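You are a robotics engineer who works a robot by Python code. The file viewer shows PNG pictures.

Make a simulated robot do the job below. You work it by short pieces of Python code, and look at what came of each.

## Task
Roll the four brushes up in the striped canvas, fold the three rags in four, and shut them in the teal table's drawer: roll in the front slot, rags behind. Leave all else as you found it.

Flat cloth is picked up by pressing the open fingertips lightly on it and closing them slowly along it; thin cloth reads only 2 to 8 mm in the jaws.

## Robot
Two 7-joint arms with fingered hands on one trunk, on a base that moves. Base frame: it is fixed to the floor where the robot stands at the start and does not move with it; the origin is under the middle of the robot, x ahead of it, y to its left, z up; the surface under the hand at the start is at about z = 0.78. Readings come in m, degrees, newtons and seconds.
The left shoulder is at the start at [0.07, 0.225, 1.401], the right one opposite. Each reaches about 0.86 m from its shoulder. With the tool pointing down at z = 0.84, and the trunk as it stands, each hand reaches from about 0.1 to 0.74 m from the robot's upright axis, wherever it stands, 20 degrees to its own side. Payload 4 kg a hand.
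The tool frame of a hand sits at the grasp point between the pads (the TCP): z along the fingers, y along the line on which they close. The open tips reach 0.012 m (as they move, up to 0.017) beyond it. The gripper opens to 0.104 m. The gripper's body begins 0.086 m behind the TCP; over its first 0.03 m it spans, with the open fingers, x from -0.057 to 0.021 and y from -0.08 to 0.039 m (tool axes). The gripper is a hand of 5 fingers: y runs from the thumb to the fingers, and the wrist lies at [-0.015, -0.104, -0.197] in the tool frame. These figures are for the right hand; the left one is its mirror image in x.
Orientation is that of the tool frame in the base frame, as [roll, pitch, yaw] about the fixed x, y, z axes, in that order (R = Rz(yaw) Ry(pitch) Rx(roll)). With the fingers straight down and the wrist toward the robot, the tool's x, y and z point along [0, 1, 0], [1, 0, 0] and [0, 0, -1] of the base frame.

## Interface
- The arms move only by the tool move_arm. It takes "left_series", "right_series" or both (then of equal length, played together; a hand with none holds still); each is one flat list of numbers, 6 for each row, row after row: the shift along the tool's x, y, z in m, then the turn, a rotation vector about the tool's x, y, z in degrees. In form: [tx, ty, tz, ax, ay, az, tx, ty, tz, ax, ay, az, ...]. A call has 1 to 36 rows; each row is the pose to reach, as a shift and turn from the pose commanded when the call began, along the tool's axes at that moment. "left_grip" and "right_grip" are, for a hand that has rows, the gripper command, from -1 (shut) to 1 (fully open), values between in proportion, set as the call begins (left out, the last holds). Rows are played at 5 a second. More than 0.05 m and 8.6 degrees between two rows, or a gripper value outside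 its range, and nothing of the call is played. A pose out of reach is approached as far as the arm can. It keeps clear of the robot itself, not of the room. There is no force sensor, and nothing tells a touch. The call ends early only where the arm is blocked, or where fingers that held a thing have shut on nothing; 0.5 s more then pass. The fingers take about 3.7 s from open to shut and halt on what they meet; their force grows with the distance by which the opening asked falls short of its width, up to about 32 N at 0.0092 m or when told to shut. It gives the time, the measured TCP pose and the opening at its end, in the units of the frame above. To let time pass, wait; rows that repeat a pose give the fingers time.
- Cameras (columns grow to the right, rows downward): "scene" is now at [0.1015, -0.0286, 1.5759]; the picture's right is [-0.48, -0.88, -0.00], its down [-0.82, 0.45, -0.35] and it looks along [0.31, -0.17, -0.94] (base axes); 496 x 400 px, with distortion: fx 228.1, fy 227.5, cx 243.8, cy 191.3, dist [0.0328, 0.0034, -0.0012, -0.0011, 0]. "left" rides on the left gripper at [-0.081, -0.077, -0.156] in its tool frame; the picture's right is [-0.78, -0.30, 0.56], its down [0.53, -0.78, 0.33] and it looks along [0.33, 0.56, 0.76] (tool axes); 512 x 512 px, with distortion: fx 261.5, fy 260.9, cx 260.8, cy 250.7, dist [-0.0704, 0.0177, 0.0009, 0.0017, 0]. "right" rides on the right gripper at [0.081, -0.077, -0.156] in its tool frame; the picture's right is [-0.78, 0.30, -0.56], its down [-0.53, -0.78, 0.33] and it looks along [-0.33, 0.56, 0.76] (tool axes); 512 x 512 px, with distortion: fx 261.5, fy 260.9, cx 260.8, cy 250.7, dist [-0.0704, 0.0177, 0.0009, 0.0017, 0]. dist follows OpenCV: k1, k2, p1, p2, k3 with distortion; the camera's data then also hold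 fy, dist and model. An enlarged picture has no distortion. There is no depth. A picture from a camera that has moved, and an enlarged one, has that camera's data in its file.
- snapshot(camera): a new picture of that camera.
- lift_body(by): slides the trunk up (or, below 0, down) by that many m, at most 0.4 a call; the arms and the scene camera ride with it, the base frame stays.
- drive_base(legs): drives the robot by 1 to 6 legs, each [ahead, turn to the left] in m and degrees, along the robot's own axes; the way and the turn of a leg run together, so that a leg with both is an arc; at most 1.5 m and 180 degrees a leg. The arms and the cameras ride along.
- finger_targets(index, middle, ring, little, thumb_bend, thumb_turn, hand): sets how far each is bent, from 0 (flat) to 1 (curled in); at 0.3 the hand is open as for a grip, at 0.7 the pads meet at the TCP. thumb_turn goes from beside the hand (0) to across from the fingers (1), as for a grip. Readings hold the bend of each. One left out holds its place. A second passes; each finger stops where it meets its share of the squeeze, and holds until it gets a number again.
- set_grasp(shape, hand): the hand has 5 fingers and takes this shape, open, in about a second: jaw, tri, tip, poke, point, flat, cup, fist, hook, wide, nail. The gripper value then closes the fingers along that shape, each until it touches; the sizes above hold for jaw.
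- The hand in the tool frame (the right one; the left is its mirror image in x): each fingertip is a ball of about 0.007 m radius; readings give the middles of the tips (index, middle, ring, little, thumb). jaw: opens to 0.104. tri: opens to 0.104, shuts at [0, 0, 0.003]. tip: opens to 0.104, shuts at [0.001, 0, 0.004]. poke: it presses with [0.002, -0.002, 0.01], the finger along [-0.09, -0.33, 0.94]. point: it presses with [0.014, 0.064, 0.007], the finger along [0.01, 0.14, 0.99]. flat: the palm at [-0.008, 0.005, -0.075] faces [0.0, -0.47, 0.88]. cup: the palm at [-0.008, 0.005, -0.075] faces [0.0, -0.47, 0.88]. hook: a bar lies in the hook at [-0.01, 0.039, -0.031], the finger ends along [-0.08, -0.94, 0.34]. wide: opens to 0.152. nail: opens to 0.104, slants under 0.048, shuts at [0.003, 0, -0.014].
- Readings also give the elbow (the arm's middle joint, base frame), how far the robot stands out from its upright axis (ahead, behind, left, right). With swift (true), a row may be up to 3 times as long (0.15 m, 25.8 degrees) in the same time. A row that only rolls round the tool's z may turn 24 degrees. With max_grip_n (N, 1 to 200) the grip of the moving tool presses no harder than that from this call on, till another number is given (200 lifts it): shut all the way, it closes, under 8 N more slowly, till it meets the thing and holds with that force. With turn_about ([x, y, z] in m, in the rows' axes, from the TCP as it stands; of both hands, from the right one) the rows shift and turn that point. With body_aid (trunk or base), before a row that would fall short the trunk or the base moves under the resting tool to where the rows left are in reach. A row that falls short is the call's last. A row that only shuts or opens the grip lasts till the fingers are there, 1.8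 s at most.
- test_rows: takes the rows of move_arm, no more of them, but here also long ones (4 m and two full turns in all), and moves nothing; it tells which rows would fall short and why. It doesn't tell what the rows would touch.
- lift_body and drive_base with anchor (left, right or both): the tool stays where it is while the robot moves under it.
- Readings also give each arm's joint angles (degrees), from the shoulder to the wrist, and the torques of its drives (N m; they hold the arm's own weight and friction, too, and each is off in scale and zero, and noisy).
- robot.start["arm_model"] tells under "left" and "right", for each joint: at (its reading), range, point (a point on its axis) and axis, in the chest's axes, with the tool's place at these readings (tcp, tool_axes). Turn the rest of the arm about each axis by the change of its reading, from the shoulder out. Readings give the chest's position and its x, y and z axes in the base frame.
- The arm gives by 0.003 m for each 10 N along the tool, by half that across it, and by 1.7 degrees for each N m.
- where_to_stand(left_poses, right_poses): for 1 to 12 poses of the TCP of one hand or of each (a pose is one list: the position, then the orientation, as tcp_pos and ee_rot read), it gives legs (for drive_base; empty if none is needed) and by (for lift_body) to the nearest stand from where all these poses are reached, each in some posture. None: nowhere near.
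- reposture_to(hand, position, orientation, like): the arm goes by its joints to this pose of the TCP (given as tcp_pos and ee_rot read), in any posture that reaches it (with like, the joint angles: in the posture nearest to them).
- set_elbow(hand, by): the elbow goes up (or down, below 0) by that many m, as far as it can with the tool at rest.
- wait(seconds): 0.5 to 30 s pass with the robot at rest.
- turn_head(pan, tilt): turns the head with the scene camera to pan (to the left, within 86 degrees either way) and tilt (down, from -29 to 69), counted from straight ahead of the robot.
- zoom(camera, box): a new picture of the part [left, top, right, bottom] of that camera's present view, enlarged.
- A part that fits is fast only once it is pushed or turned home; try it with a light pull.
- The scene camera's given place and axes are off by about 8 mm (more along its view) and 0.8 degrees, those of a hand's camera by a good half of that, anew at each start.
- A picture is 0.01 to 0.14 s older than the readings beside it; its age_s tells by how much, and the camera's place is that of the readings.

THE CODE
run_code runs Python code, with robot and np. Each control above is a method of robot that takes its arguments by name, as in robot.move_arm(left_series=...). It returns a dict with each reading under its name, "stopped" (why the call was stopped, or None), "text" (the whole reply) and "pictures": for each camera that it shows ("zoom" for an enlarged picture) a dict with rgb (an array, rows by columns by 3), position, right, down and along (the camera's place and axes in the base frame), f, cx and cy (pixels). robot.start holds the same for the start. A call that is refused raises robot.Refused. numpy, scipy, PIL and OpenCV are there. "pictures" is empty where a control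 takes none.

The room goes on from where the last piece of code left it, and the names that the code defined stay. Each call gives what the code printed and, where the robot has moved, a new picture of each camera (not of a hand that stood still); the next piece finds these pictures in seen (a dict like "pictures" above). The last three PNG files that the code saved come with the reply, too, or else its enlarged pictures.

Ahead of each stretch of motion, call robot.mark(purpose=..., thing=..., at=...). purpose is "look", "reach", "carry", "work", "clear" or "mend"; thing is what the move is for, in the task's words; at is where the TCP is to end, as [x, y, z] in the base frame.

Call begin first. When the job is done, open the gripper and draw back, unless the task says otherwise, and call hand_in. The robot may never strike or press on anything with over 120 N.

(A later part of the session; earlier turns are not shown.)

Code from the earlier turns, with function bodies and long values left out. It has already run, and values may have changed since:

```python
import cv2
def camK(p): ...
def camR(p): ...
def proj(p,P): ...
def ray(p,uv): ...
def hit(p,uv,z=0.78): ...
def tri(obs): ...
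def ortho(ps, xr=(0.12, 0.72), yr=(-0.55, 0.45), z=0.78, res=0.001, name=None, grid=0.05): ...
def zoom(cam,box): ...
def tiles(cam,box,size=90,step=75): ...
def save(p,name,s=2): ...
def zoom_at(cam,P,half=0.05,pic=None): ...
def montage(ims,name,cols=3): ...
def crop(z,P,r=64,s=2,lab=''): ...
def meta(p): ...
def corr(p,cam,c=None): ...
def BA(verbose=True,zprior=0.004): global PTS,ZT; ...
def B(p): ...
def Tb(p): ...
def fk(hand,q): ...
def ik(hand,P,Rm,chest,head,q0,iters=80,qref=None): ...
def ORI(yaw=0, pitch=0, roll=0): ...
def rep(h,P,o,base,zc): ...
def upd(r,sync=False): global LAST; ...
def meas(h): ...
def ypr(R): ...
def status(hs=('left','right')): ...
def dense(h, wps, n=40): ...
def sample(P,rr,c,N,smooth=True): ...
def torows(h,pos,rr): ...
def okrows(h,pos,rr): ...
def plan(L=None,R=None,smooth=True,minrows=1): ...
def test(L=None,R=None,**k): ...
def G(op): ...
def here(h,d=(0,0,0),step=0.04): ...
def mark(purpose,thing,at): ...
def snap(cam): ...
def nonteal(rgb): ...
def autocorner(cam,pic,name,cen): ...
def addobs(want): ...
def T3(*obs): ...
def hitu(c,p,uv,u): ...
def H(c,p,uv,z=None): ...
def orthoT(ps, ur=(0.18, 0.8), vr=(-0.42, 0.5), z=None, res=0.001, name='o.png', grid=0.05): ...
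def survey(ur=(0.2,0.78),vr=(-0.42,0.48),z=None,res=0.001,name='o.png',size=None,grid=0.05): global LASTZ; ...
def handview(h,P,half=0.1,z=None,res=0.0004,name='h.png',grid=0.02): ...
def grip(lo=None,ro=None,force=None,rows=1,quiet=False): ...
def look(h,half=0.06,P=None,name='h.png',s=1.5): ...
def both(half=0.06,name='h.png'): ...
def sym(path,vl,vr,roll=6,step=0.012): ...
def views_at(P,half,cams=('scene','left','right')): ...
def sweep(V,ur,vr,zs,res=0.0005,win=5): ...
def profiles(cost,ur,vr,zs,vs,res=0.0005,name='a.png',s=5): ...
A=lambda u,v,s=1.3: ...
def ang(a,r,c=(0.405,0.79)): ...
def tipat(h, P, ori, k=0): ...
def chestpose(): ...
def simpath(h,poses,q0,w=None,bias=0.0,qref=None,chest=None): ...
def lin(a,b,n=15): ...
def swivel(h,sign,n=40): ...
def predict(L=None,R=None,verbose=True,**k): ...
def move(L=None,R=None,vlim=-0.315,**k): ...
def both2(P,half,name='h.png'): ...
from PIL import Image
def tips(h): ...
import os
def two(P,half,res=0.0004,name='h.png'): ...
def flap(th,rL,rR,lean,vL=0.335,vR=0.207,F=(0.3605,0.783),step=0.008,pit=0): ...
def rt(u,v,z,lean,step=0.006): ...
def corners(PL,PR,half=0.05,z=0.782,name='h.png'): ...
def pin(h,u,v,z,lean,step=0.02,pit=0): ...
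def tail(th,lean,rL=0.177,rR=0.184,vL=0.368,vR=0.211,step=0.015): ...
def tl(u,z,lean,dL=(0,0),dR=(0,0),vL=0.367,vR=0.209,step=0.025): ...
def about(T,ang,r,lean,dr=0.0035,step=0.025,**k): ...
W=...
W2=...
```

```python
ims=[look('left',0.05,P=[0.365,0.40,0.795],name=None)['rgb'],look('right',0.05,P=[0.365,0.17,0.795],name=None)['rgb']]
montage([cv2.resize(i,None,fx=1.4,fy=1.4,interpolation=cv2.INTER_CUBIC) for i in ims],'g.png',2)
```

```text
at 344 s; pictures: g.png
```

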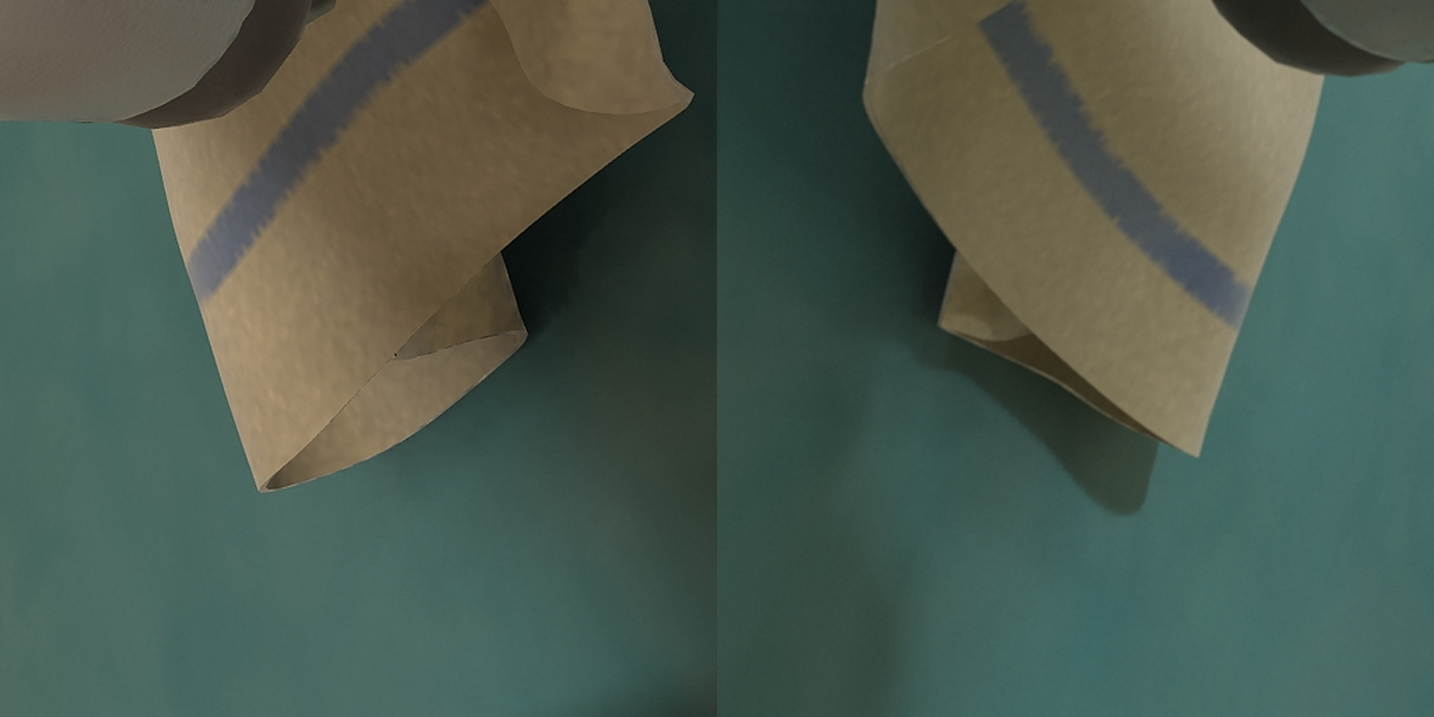

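```python
V=views_at([0.35,0.29,0.81],0.15)
zs=np.arange(0.778,0.86,0.0015);ur=(0.28,0.42);vr=(0.16,0.42)
ims=[]
for cams,vs in((('scene','left'),[0.385,0.40]),(('scene','right'),[0.187,0.175])):
    VV=[('scene',zoom_at('scene',B([0.35,vs[0],0.81]),0.09,corr(snap('scene'),'scene'))),(cams[1],zoom_at(cams[1],B([0.35,vs[0],0.81]),0.09,corr(snap(cams[1]),cams[1])))]
    Z,C,cost=sweep(VV,ur,vr,zs)
    profiles(cost,ur,vr,zs,vs,name='a.png',s=4);ims.append(np.array(Image.open('a.png').convert('RGB')))
os.remove('a.png');montage(ims,'h.png',1)
```

```text
at 344 s; pictures: h.png
```

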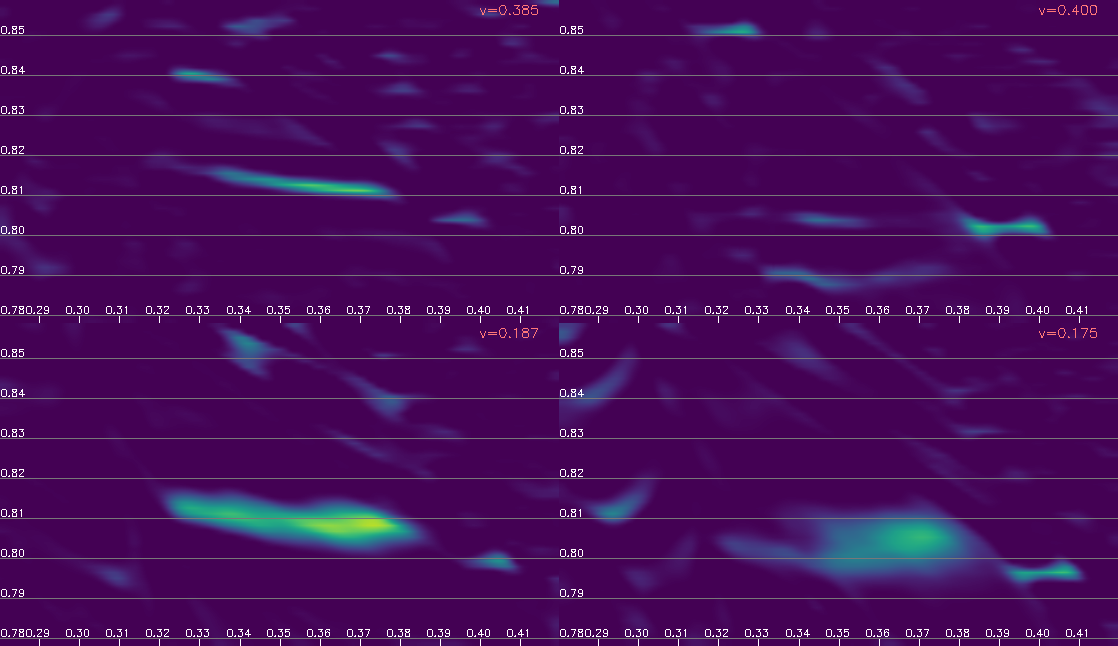

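```python
W3=[tl(0.268,0.822,22,step=0.012),tl(0.283,0.797,25,step=0.01)]
move(L=[w[0] for w in W3],R=[w[1] for w in W3],quiet=True)
mark('clear','striped canvas',[0.33,0.36,0.86])
a=tl(0.279,0.797,25,vL=0.381,vR=0.195,step=0.004)
move(L=[a[0]],R=[a[1]],lo=0.03,ro=0.03,minrows=5,quiet=True)
L=[([0.272,0.383,0.825],(-90,0,20),0.012),([0.33,0.375,0.855],(-40,-5,-5),0.03,8)]
R=[([0.272,0.193,0.825],(90,0,-20),0.012),([0.33,0.195,0.855],(40,-5,5),0.03,8)]
predict(L,R)
move(L,R,lo=0.07,ro=0.07)
survey((0.24,0.44),(0.14,0.44),z=0.80,res=0.0003,grid=0.02)
both2([0.34,0.29,0.80],0.13,'g.png')
```

```text
left end q [-16.  69. -29. 122.  46. -25.   5.] elbow end [0.05 0.66 1.18] v range [0.664 0.68 ] zmin 1.175 wrist v min 0.477 wrist zmin 0.993
right end q [ 26.  25. -79. 116.   4. -62.  49.] elbow end [ 0.2  -0.21  1.03] v range [-0.224 -0.212] zmin 1.027 wrist v min 0.086 wrist zmin 0.993
left tcp [0.3298 0.375  0.8549] ypr [-39.7  -5.1  -5.1] err mm [-0.2  0.  -0.1] open 0.0716 q [-17.  69. -28. 122.  46. -25.   5.] elb [0.05 0.66 1.17]
right tcp [0.3298 0.195  0.8556] ypr [40.2 -4.9  5.2] err mm [-0.2  0.   0.6] open 0.071 q [ 27.  25. -80. 116.   4. -62.  49.] elb [ 0.21 -0.21  1.03]
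t 350.1 stopped None chest [-0.0032  0.1346  1.3016]
at 350 s; pictures: scene, right, left, o.png, g.png
```

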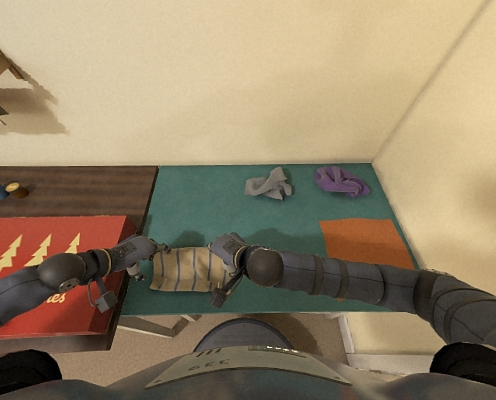

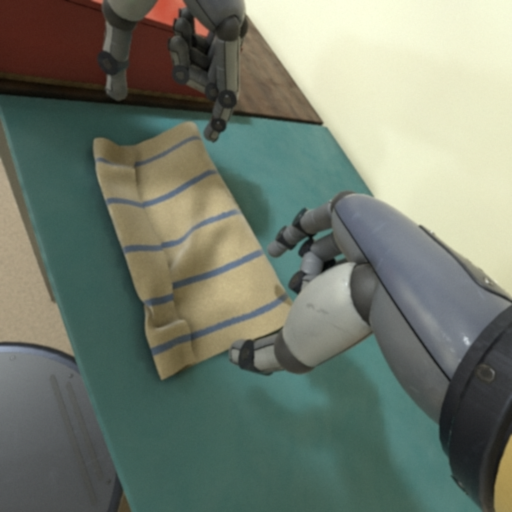

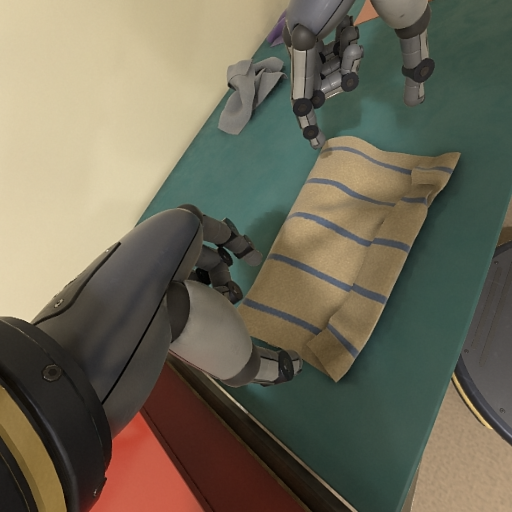

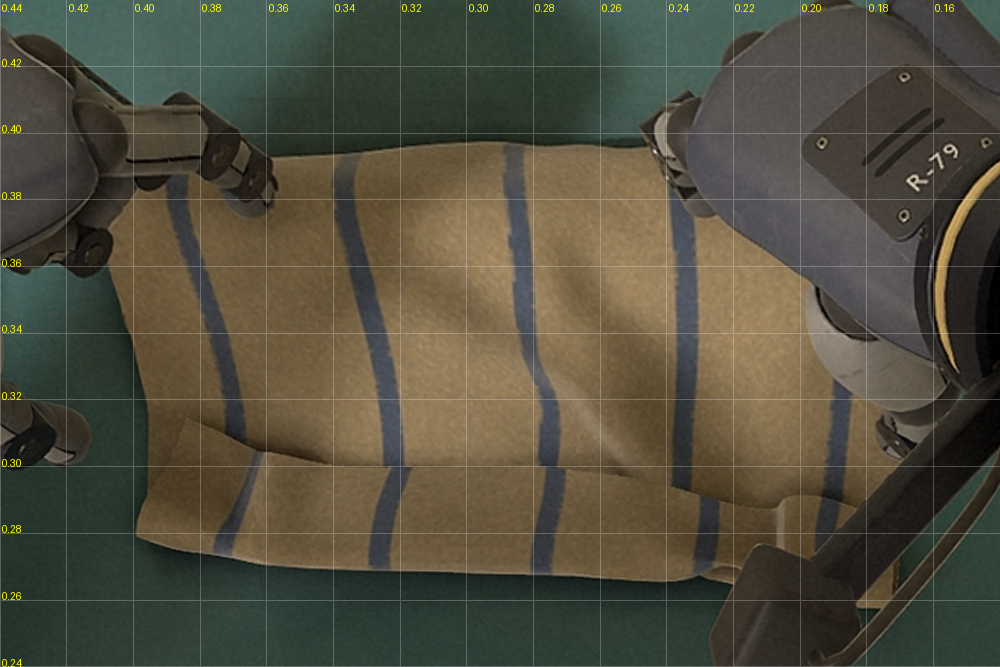

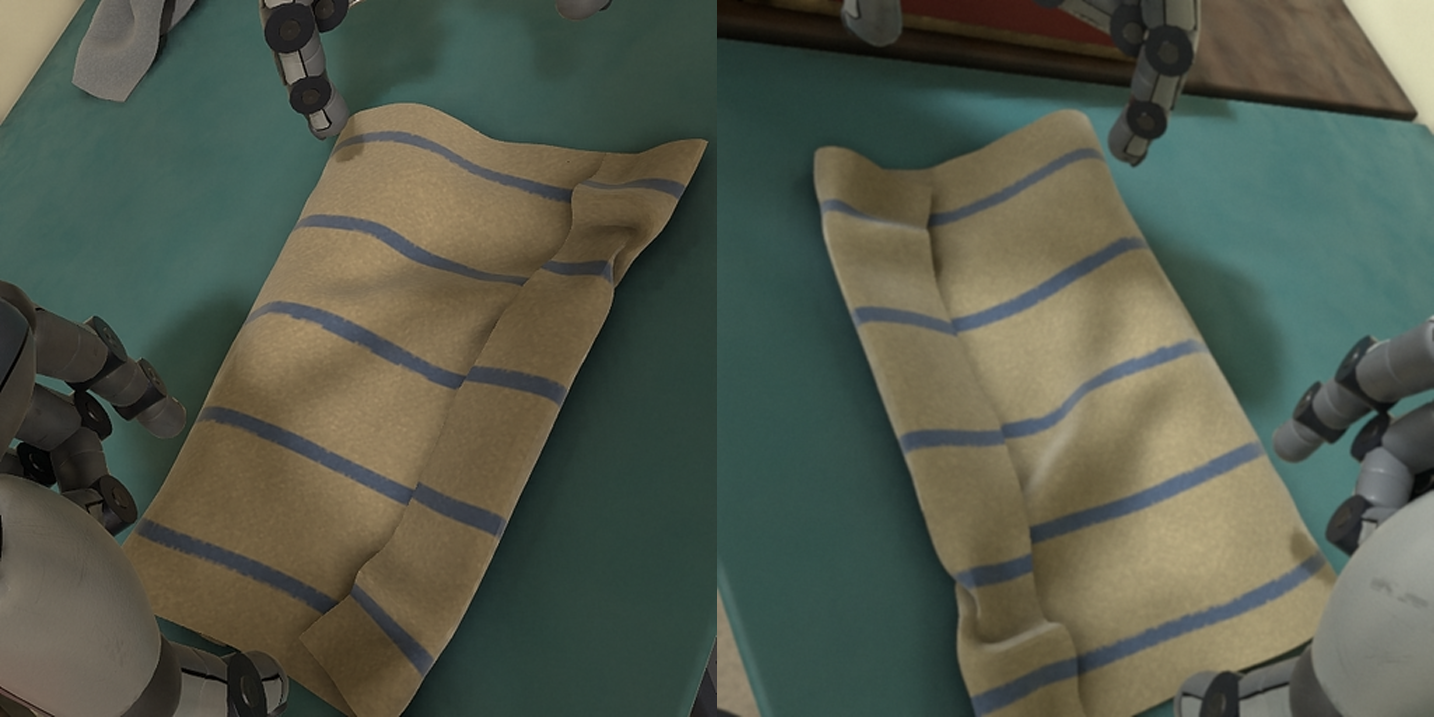

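```python
V=views_at([0.345,0.29,0.80],0.13)
zs=np.arange(0.778,0.83,0.001);ur=(0.26,0.42);vr=(0.16,0.42)
Z,C,cost=sweep(V,ur,vr,zs)
profiles(cost,ur,vr,zs,[0.38,0.33,0.305,0.282,0.235,0.19],name='h.png',s=4)
```

```text
at 350 s; pictures: h.png
```

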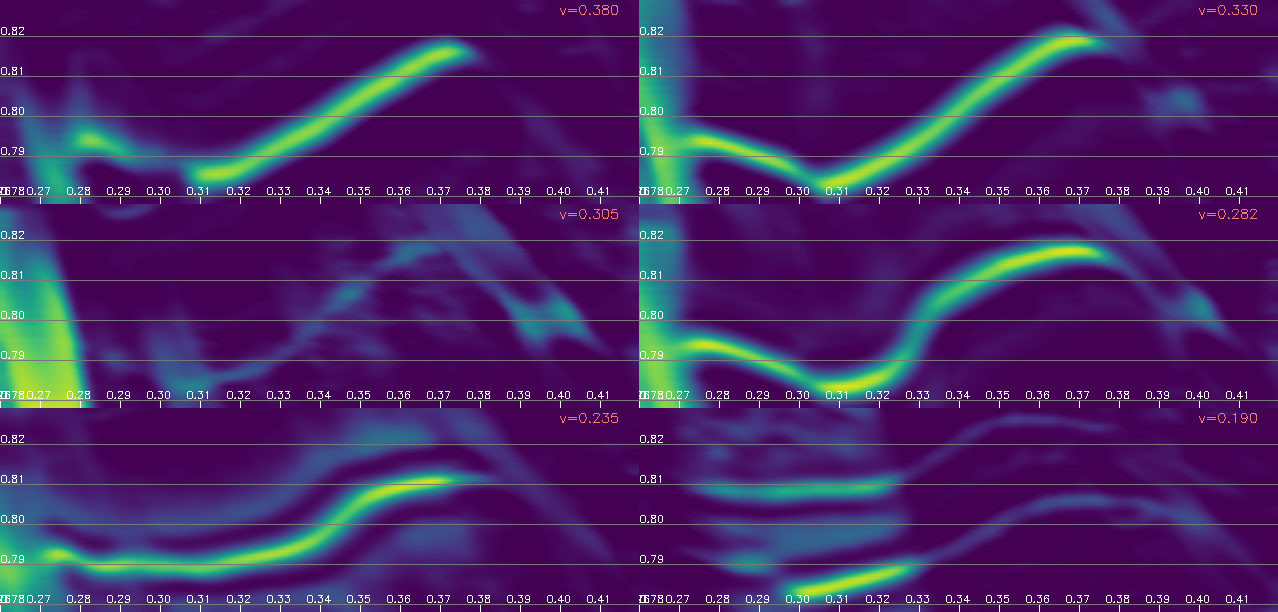

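```python
print(robot.start['arm_model']['left']['joints'] if 'joints' in robot.start['arm_model']['left'] else robot.start['arm_model']['left'])
def rollpath(path,vl=0.352,vr=0.222,roll=14.5,du=0.0025):
    # pitch about the table's v axis, roll applied first
    L=[([u-du,vl,z],(0,p,-roll),s,8) for u,z,p,s in path];R=[([u+du,vr,z],(0,p,roll),s,8) for u,z,p,s in path]
    return dict(L=L,R=R)
for pm in (40,50,60):
    P=[(0.373,0.835,0,0.03),(0.373,0.799,0,0.02),(0.41,0.92,20,0.03),(0.33,0.803,pm,0.03)]
    print(pm);t=test(**rollpath(P))
predict(**rollpath(P))
```

```text
{'at': [2.69, 12.83, -70.22, 93.87, -29.46, -72.07, 77.94], 'range': [[-66.0, 170.0], [-23.0, 147.0], [-147.0, 147.0], [2.0, 144.0], [-164.0, 164.0], [-115.0, 115.0], [-172.0, 172.0]], 'point': [[0.0699, 0.1551, 0.0001], [0.0699, 0.2251, 0.0], [0.0745, 0.2471, -0.0964], [0.092, 0.28, -0.3252], [0.1275, 0.1909, -0.3575], [0.2, -0.0052, -0.3841], [0.2331, -0.0052, -0.4281]], 'axis': [[0.0, -1.0, 0.0001], [0.9989, 0.0, 0.047], [-0.0458, -0.222, 0.974], [-0.9364, -0.3299, -0.1192], [-0.3439, 0.9304, 0.1266], [-0.7813, -0.2088, -0.5881], [-0.6014, 0.0, 0.799]], 'slides': [False, False, False, False, False, False, False], 'tcp': [0.3043, -0.0202, -0.5815], 'tool_axes': [[0.0, 1.0, 0.0001], [1.0, 0.0, -0.0005], [-0.0005, 0.0001, -1.0]]}
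40
rows 17 every row is in reach
left fingertips at the last pose, as now bent (base frame): [[0.411, 0.286, 0.773], [0.41, 0.308, 0.838], [0.413, 0.325, 0.844], [0.417, 0.338, 0.847], [0.347, 0.297, 0.828]]
right fingertips at the last pose, as now bent (base frame): [[0.394, 0.159, 0.774], [0.386, 0.139, 0.839], [0.383, 0.121, 0.844], [0.383, 0.109, 0.848], [0.331, 0.169, 0.829]]
50
rows 17 every row is in reach
left fingertips at the last pose, as now bent (base frame): [[0.405, 0.287, 0.768], [0.416, 0.307, 0.833], [0.42, 0.324, 0.839], [0.424, 0.337, 0.841], [0.352, 0.296, 0.834]]
right fingertips at the last pose, as now bent (base frame): [[0.389, 0.16, 0.769], [0.392, 0.138, 0.835], [0.39, 0.12, 0.839], [0.39, 0.107, 0.842], [0.335, 0.168, 0.834]]
60
rows 18 every row is in reach
left fingertips at the last pose, as now bent (base frame): [[0.399, 0.288, 0.764], [0.421, 0.306, 0.827], [0.426, 0.323, 0.833], [0.43, 0.336, 0.835], [0.358, 0.295, 0.839]]
right fingertips at the last pose, as now bent (base frame): [[0.382, 0.161, 0.765], [0.397, 0.138, 0.829], [0.395, 0.119, 0.833], [0.396, 0.106, 0.836], [0.341, 0.167, 0.839]]
left end q [  13.   32.  -29.   88.   54. -101.   35.] elbow end [0.15 0.53 1.03] v range [0.526 0.659] zmin 1.028 wrist v min 0.416 wrist zmin 0.987
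right end q [ 25.  -4. -46.  69.  39. -97.  56.] elbow end [ 0.22 -0.05  1.01] v range [-0.207 -0.053] zmin 0.986 wrist v min 0.098 wrist zmin 0.987
at 350 s; pictures: scene
```

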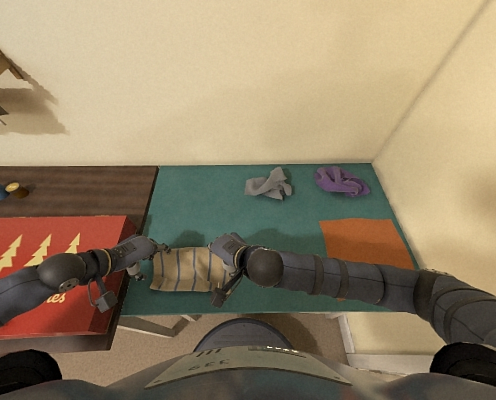

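```python
mark('reach','canvas roll',[0.373,0.287,0.7995])
upd(robot.set_grasp(shape='jaw',hand='left'));upd(robot.set_grasp(shape='jaw',hand='right'))
k=rollpath([(0.373,0.838,0,0.02)])
move(**k,lo=0.056,ro=0.056,minrows=9)
print(tips('left').round(4),tips('right').round(4))
both2([0.365,0.29,0.81],0.11,'g.png')
```

```text
left tcp [0.3708 0.3521 0.8375] ypr [  0.2   0.  -14.4] err mm [ 0.3  0.1 -0.5] open 0.0558 q [-21.  38. -14. 122.  19. -50.  37.] elb [-0.01  0.56  1.05]
right tcp [0.3752 0.2217 0.8386] ypr [ 0.2 -0.2 14.6] err mm [-0.3 -0.3  0.6] open 0.0561 q [ 15.  10. -68. 105. -13. -76.  76.] elb [ 0.16 -0.13  0.99]
t 354.8 stopped None chest [-0.0031  0.1346  1.3017]
[[0.4057 0.3453 0.8352]
 [0.4057 0.3625 0.8303]
 [0.407  0.3785 0.831 ]
 [0.4084 0.3964 0.8382]
 [0.334  0.3513 0.8349]] [[0.4094 0.2277 0.8359]
 [0.41   0.2119 0.8324]
 [0.411  0.1944 0.8318]
 [0.4139 0.1785 0.8404]
 [0.339  0.2223 0.8358]]
at 355 s; pictures: scene, right, left, g.png
```

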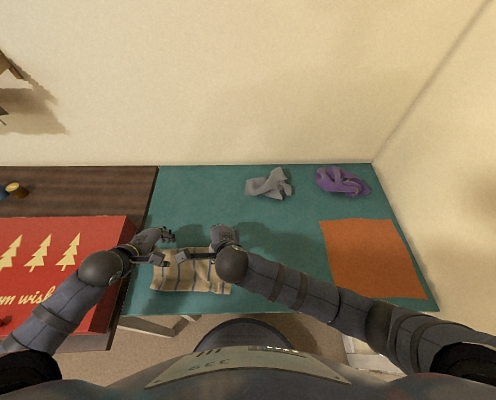

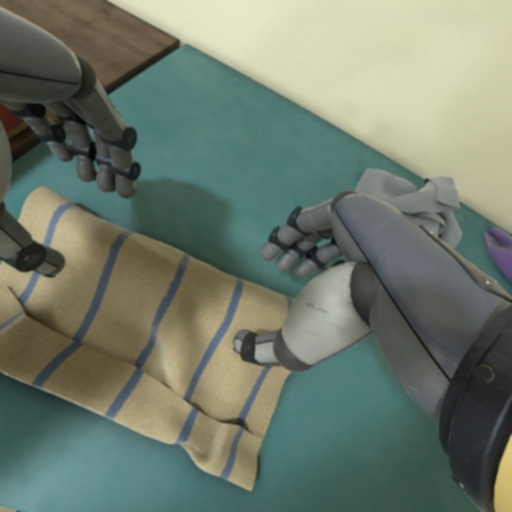

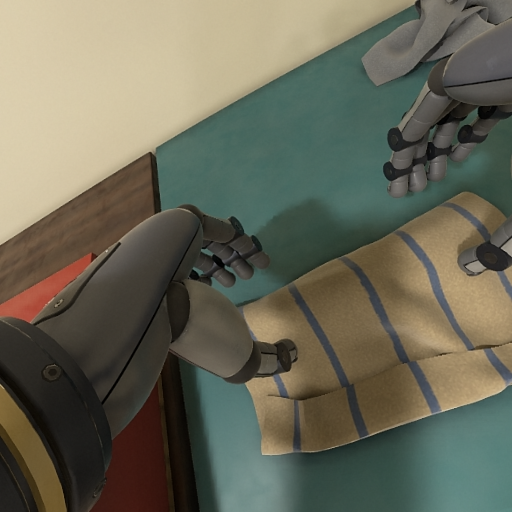

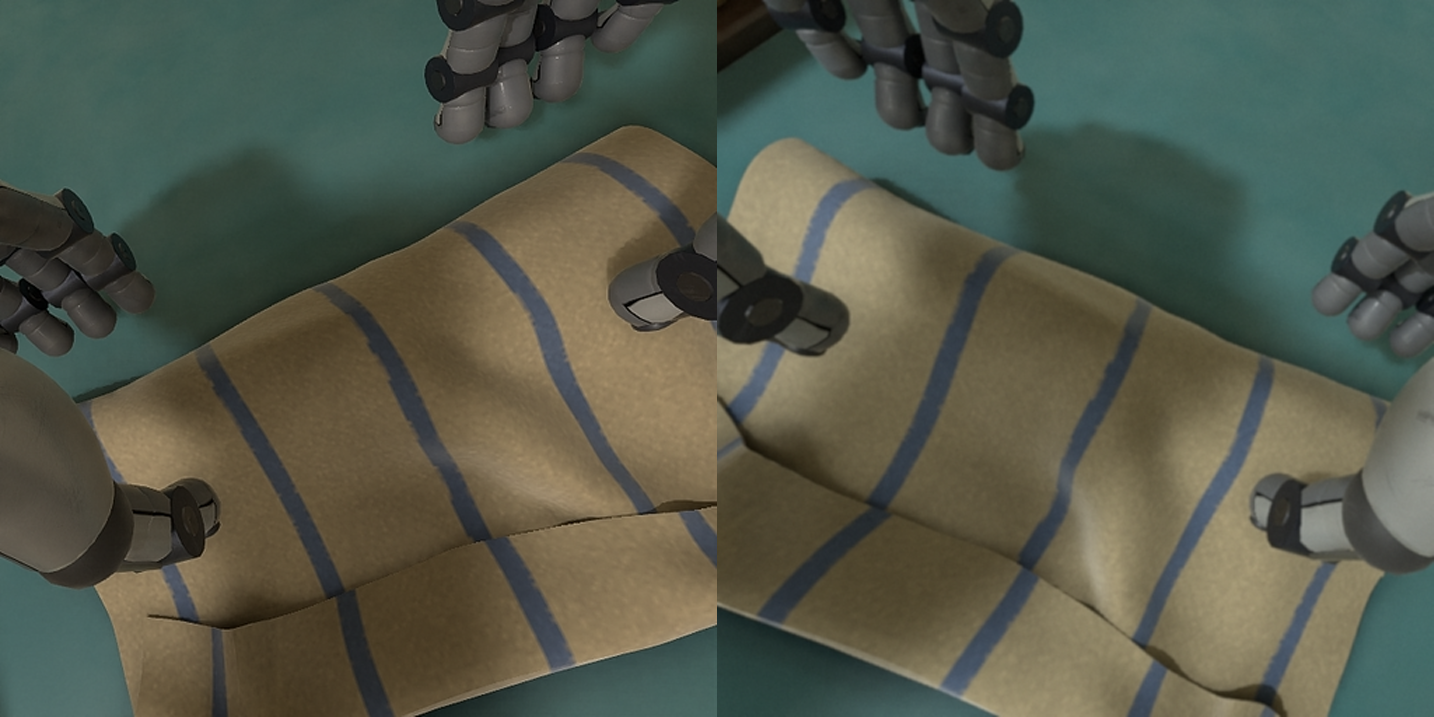

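```python
move(**rollpath([(0.373,0.7985,0,0.008)]))
grip(lo=0,ro=0,force=12)
print(tips('left').round(4),tips('right').round(4))
both2([0.365,0.29,0.80],0.11,'g.png')
```

```text
left tcp [0.3705 0.3521 0.7989] ypr [  0.1  -0.  -14.5] err mm [-0.   0.1  0.4] open 0.0558 q [-21.  35. -16. 115.  18. -44.  35.] elb [-0.01  0.55  1.04]
right tcp [0.3751 0.2216 0.7982] ypr [ 0.3 -0.3 14.5] err mm [-0.4 -0.4 -0.3] open 0.0561 q [ 14.  10. -69.  98. -15. -69.  79.] elb [ 0.15 -0.13  0.99]
t 356.4 stopped None chest [-0.003   0.1344  1.302 ]
left open 0.0189 err [0.6 0.5 4. ] tips [[-7.0, 15.3, 4.8], [10.6, 16.6, 4.2], [28.0, 11.0, 1.2], [42.9, 10.9, -12.2], [-1.5, -21.2, 2.7]] t 358.7
right open 0.0232 err [ 0.2 -0.1  2.6] tips [[5.3, 15.1, 5.1], [-11.2, 14.6, 2.9], [-27.3, 9.1, -0.4], [-43.2, 10.9, -12.0], [0.1, -24.8, 3.6]] t 358.7
[[0.3864 0.3445 0.7997]
 [0.3878 0.3617 0.7959]
 [0.3822 0.3793 0.7944]
 [0.382  0.3971 0.8036]
 [0.3499 0.3503 0.8002]] [[0.3908 0.2284 0.7976]
 [0.3904 0.2118 0.7956]
 [0.385  0.1954 0.7947]
 [0.3868 0.1771 0.8019]
 [0.3509 0.2228 0.7974]]
at 361 s; pictures: scene, right, left, g.png
```

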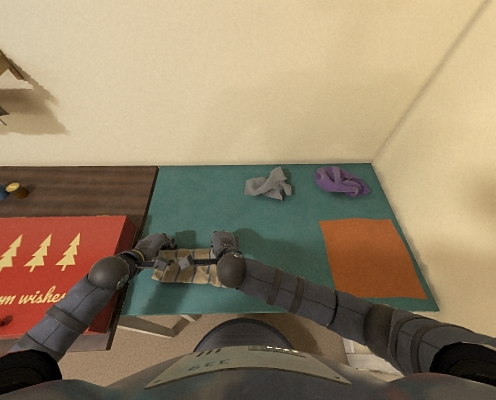

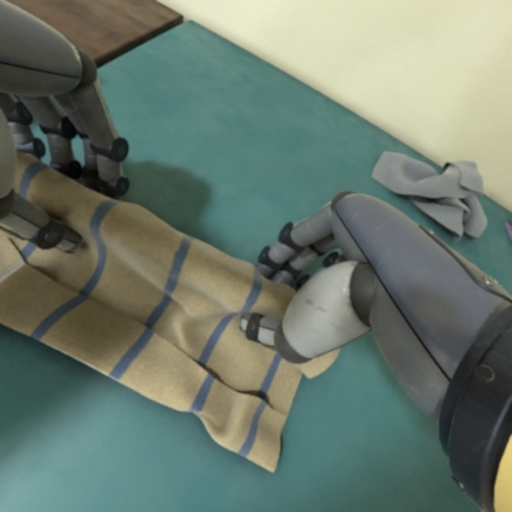

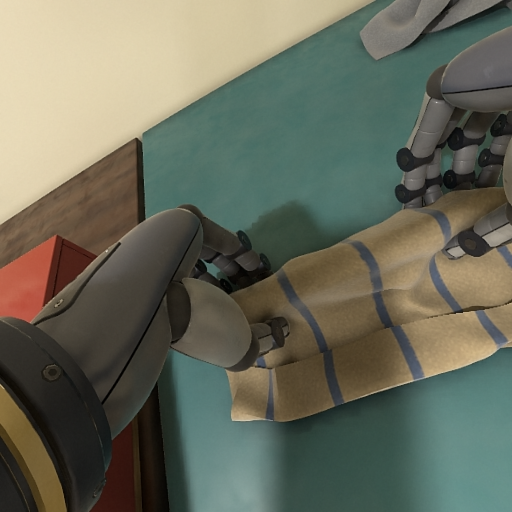

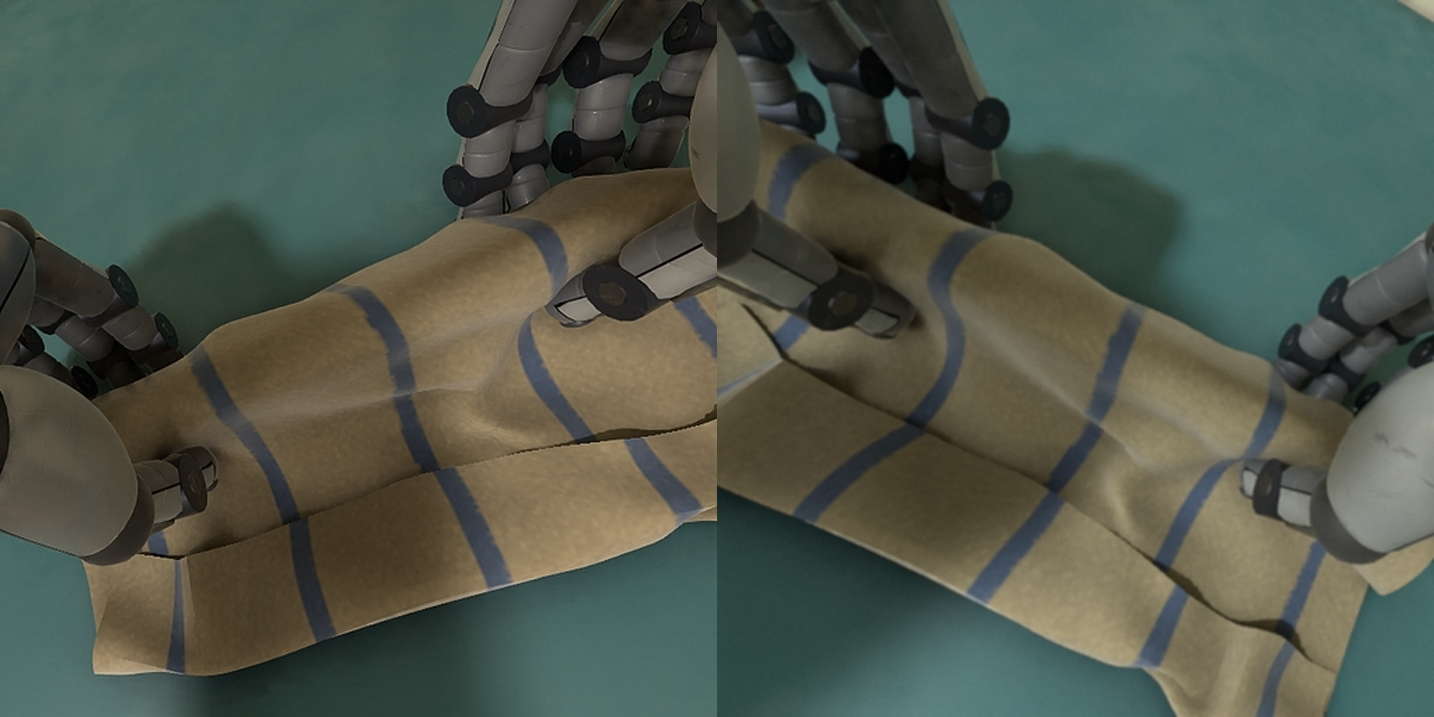

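```python
V=views_at([0.35,0.29,0.80],0.09,cams=('left','right'))
zs=np.arange(0.778,0.835,0.001);ur=(0.29,0.41);vr=(0.2,0.38)
Z,C,cost=sweep(V,ur,vr,zs)
profiles(cost,ur,vr,zs,[0.33,0.305,0.282,0.24],name='h.png',s=5)
```

```text
at 361 s; pictures: h.png
```

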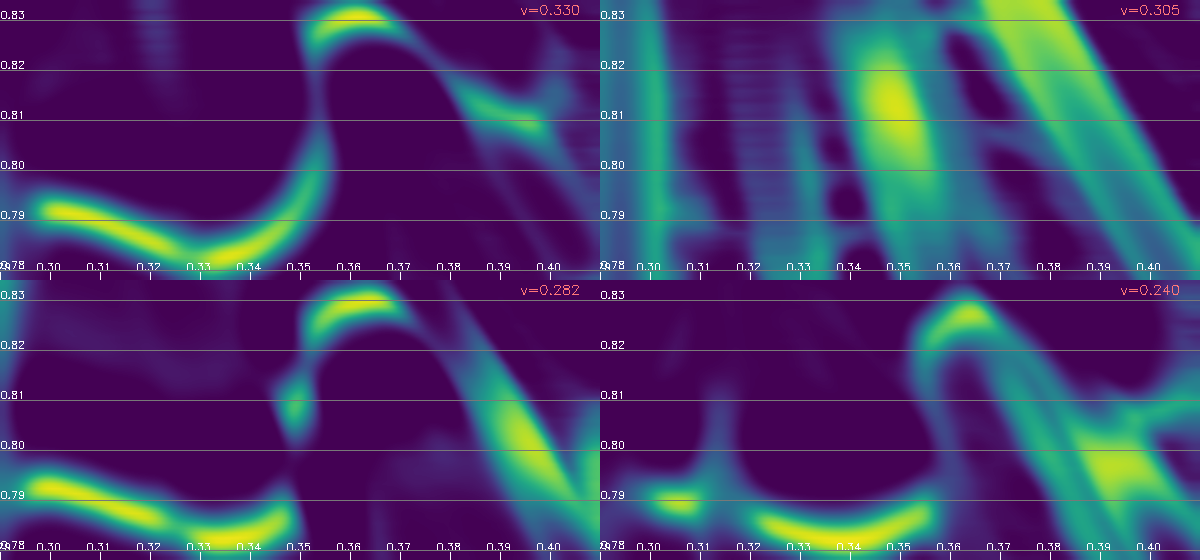

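```python
mark('work','canvas roll',[0.33,0.287,0.81])
move(**rollpath([(0.374,0.82,0,0.006),(0.39,0.865,8,0.015),(0.405,0.915,20,0.015)]))
print(tips('left').round(4),tips('right').round(4))
both2([0.39,0.29,0.87],0.13,'g.png')
z=zoom_at('scene',B([0.39,0.29,0.87]),0.17,corr(snap('scene'),'scene'));save(z,'h.png',1.5)
```

```text
left tcp [0.4025 0.3523 0.9151] ypr [  0.1  20.  -14.4] err mm [0.  0.3 0.1] open 0.0127 q [  5.  40. -16. 121.  42. -86.  40.] elb [0.11 0.57 1.05]
right tcp [0.407  0.222  0.9155] ypr [ 0.1 20.  14.2] err mm [-0.5 -0.   0.5] open 0.0047 q [ 29.   4. -56. 102.  18. -96.  68.] elb [ 0.23 -0.1   1.02]
t 363.6 stopped None chest [-0.0029  0.1345  1.3014]
[[0.4142 0.3457 0.9069]
 [0.4129 0.3617 0.9051]
 [0.4072 0.3784 0.9048]
 [0.4114 0.3966 0.9129]
 [0.3856 0.3516 0.9178]] [[0.4147 0.2297 0.9084]
 [0.411  0.2124 0.9075]
 [0.4055 0.1951 0.9094]
 [0.4093 0.1781 0.9158]
 [0.3889 0.2216 0.9194]]
at 364 s; pictures: scene, right, left, g.png, h.png
```

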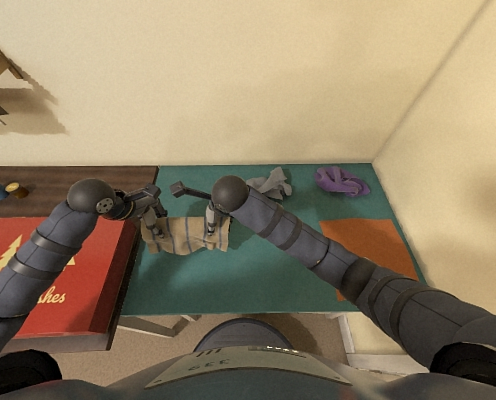

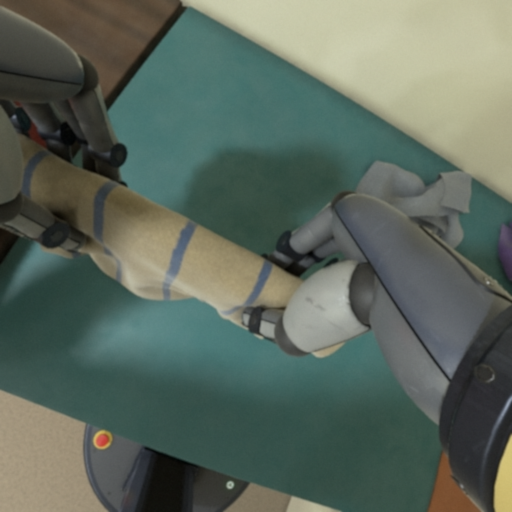

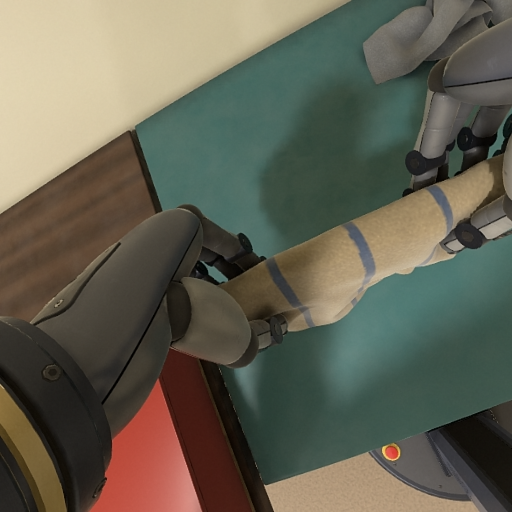

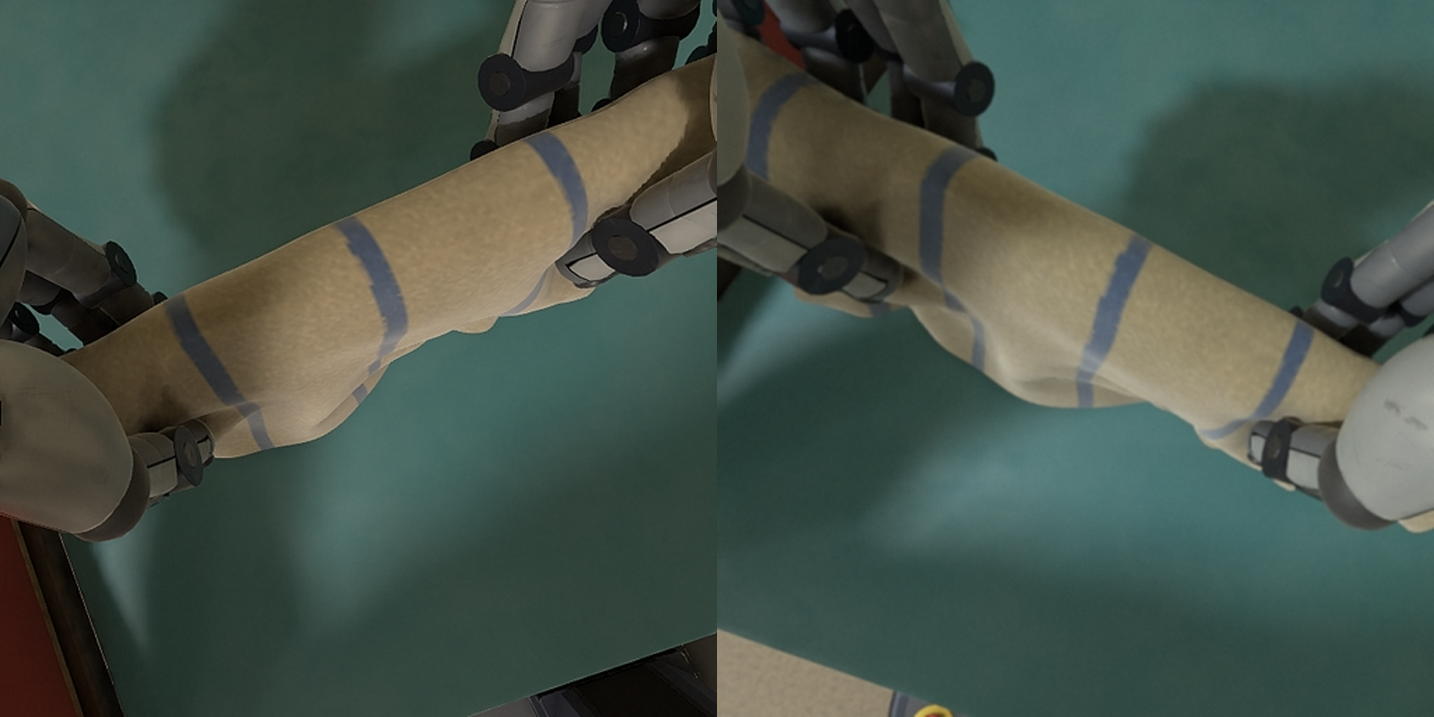

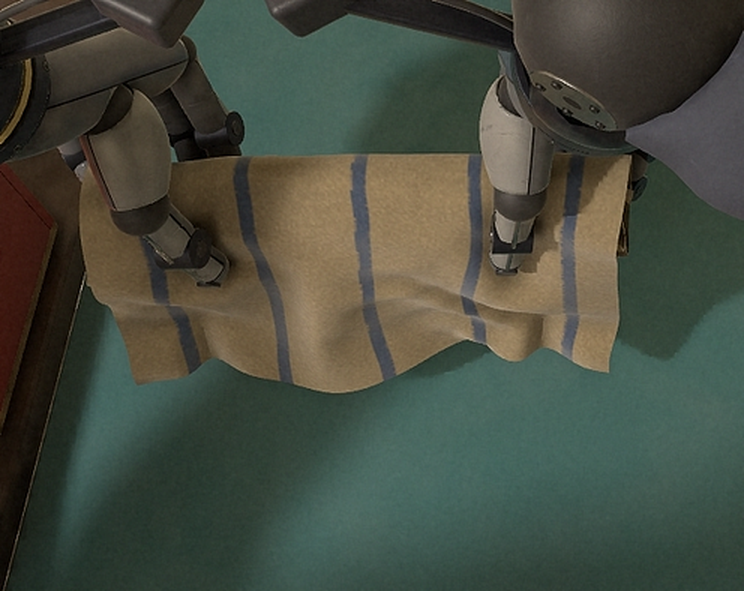

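```python
k=rollpath([(0.44,0.905,24,0.015),(0.425,0.882,29,0.012),(0.392,0.858,37,0.012),(0.362,0.838,46,0.012)])
predict(**k)
move(**k)
z=zoom_at('scene',B([0.37,0.29,0.81]),0.17,corr(snap('scene'),'scene'));save(z,'h.png',1.5)
both2([0.36,0.29,0.81],0.13,'g.png')
```

```text
left end q [ 11.  35. -24. 100.  50. -97.  37.] elbow end [0.14 0.54 1.03] v range [0.54  0.564] zmin 1.034 wrist v min 0.416 wrist zmin 1.043
right end q [ 26.  -0. -50.  82.  33. -95.  61.] elbow end [ 0.22 -0.07  1.01] v range [-0.094 -0.074] zmin 1.011 wrist v min 0.158 wrist zmin 1.043
left tcp [0.3595 0.3524 0.8375] ypr [  0.   46.2 -14.7] err mm [-0.   0.4 -0.5] open 0.0127 q [ 11.  35. -24. 100.  50. -96.  37.] elb [0.14 0.54 1.03]
right tcp [0.3635 0.2223 0.8377] ypr [ 0.  46.1 14.2] err mm [-1.   0.3 -0.3] open 0.0043 q [ 28.   1. -53.  82.  36. -94.  64.] elb [ 0.23 -0.08  1.02]
t 367.5 stopped None chest [-0.003   0.1346  1.3022]
at 369 s; pictures: scene, right, left, h.png, g.png
```

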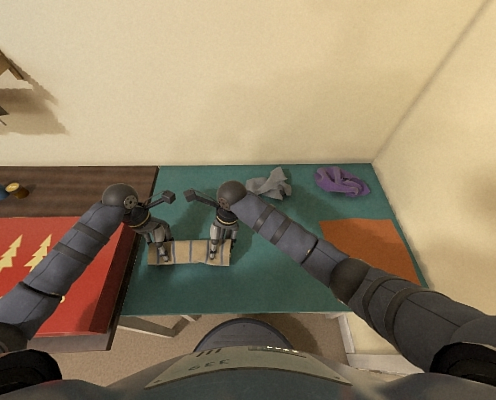

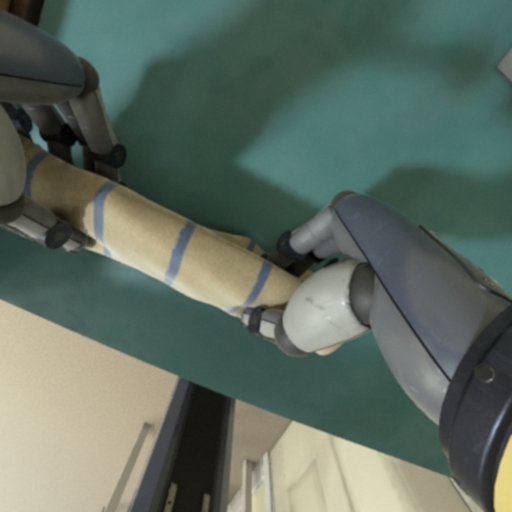

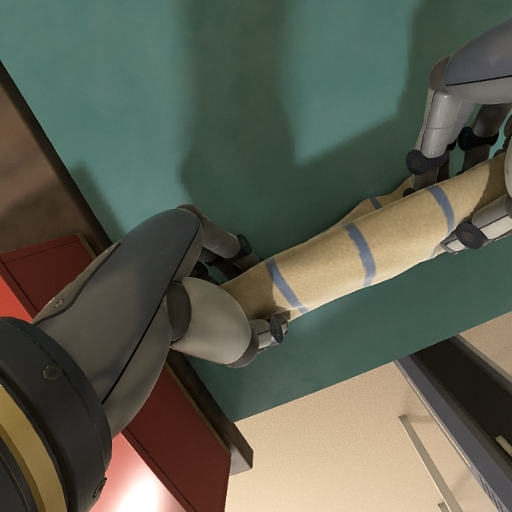

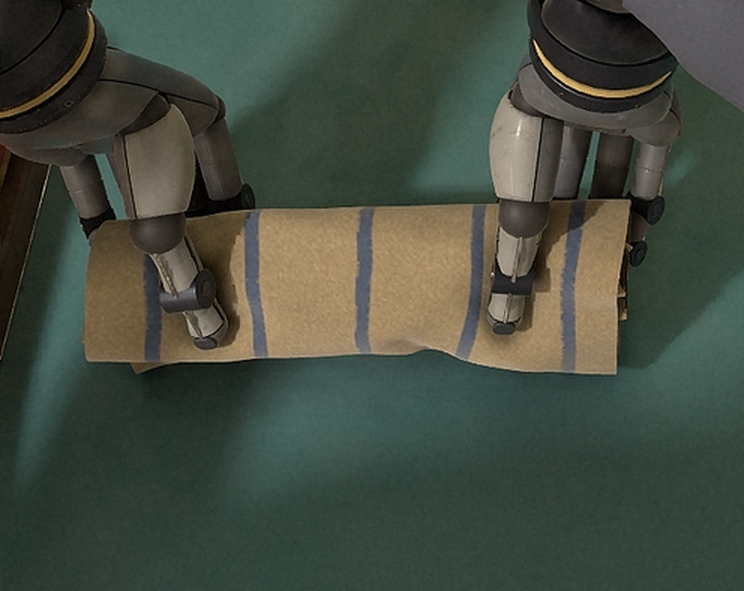

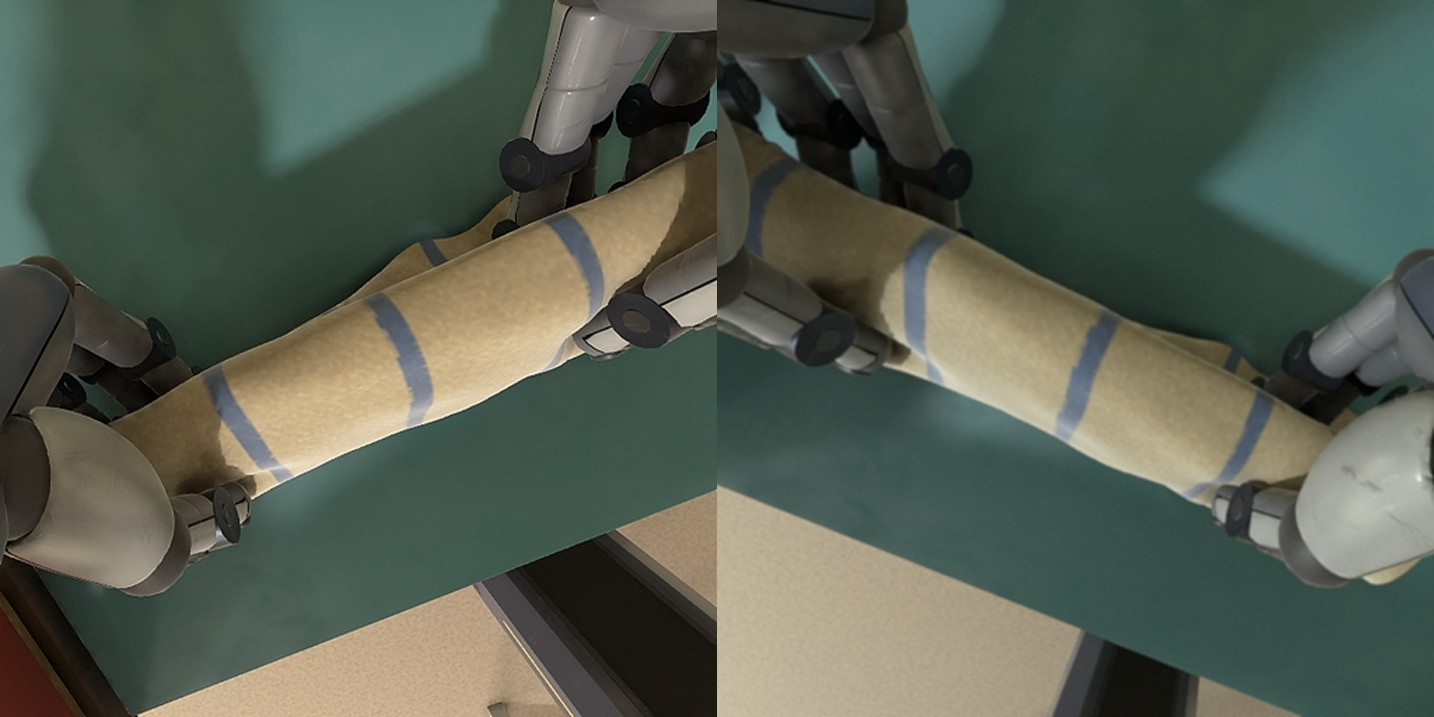

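```python
k=rollpath([(0.345,0.826,52,0.008),(0.333,0.817,57,0.006)])
move(**k)
print(tips('left').round(4),tips('right').round(4))
z=zoom_at('scene',B([0.34,0.29,0.81]),0.17,corr(snap('scene'),'scene'));save(z,'h.png',1.5)
both2([0.34,0.29,0.80],0.13,'g.png')
```

```text
left tcp [0.3305 0.3518 0.8168] ypr [  0.3  56.9 -14.4] err mm [ 0.  -0.2 -0.2] open 0.0124 q [  12.   33.  -26.   93.   53. -101.   36.] elb [0.14 0.53 1.03]
right tcp [0.335  0.2216 0.8167] ypr [ 0.1 56.9 14.4] err mm [-0.5 -0.4 -0.3] open 0.0037 q [ 27.  -1. -51.  74.  42. -96.  61.] elb [ 0.23 -0.07  1.01]
t 371.0 stopped None chest [-0.0029  0.1345  1.3022]
[[0.3349 0.3457 0.8047]
 [0.3314 0.3623 0.8043]
 [0.3281 0.379  0.8056]
 [0.3353 0.3966 0.8101]
 [0.3187 0.3511 0.8291]] [[0.3372 0.2294 0.8075]
 [0.3326 0.2121 0.8082]
 [0.3291 0.1944 0.8129]
 [0.3369 0.1777 0.8156]
 [0.3229 0.2213 0.8307]]
at 374 s; pictures: scene, right, left, h.png, g.png
```

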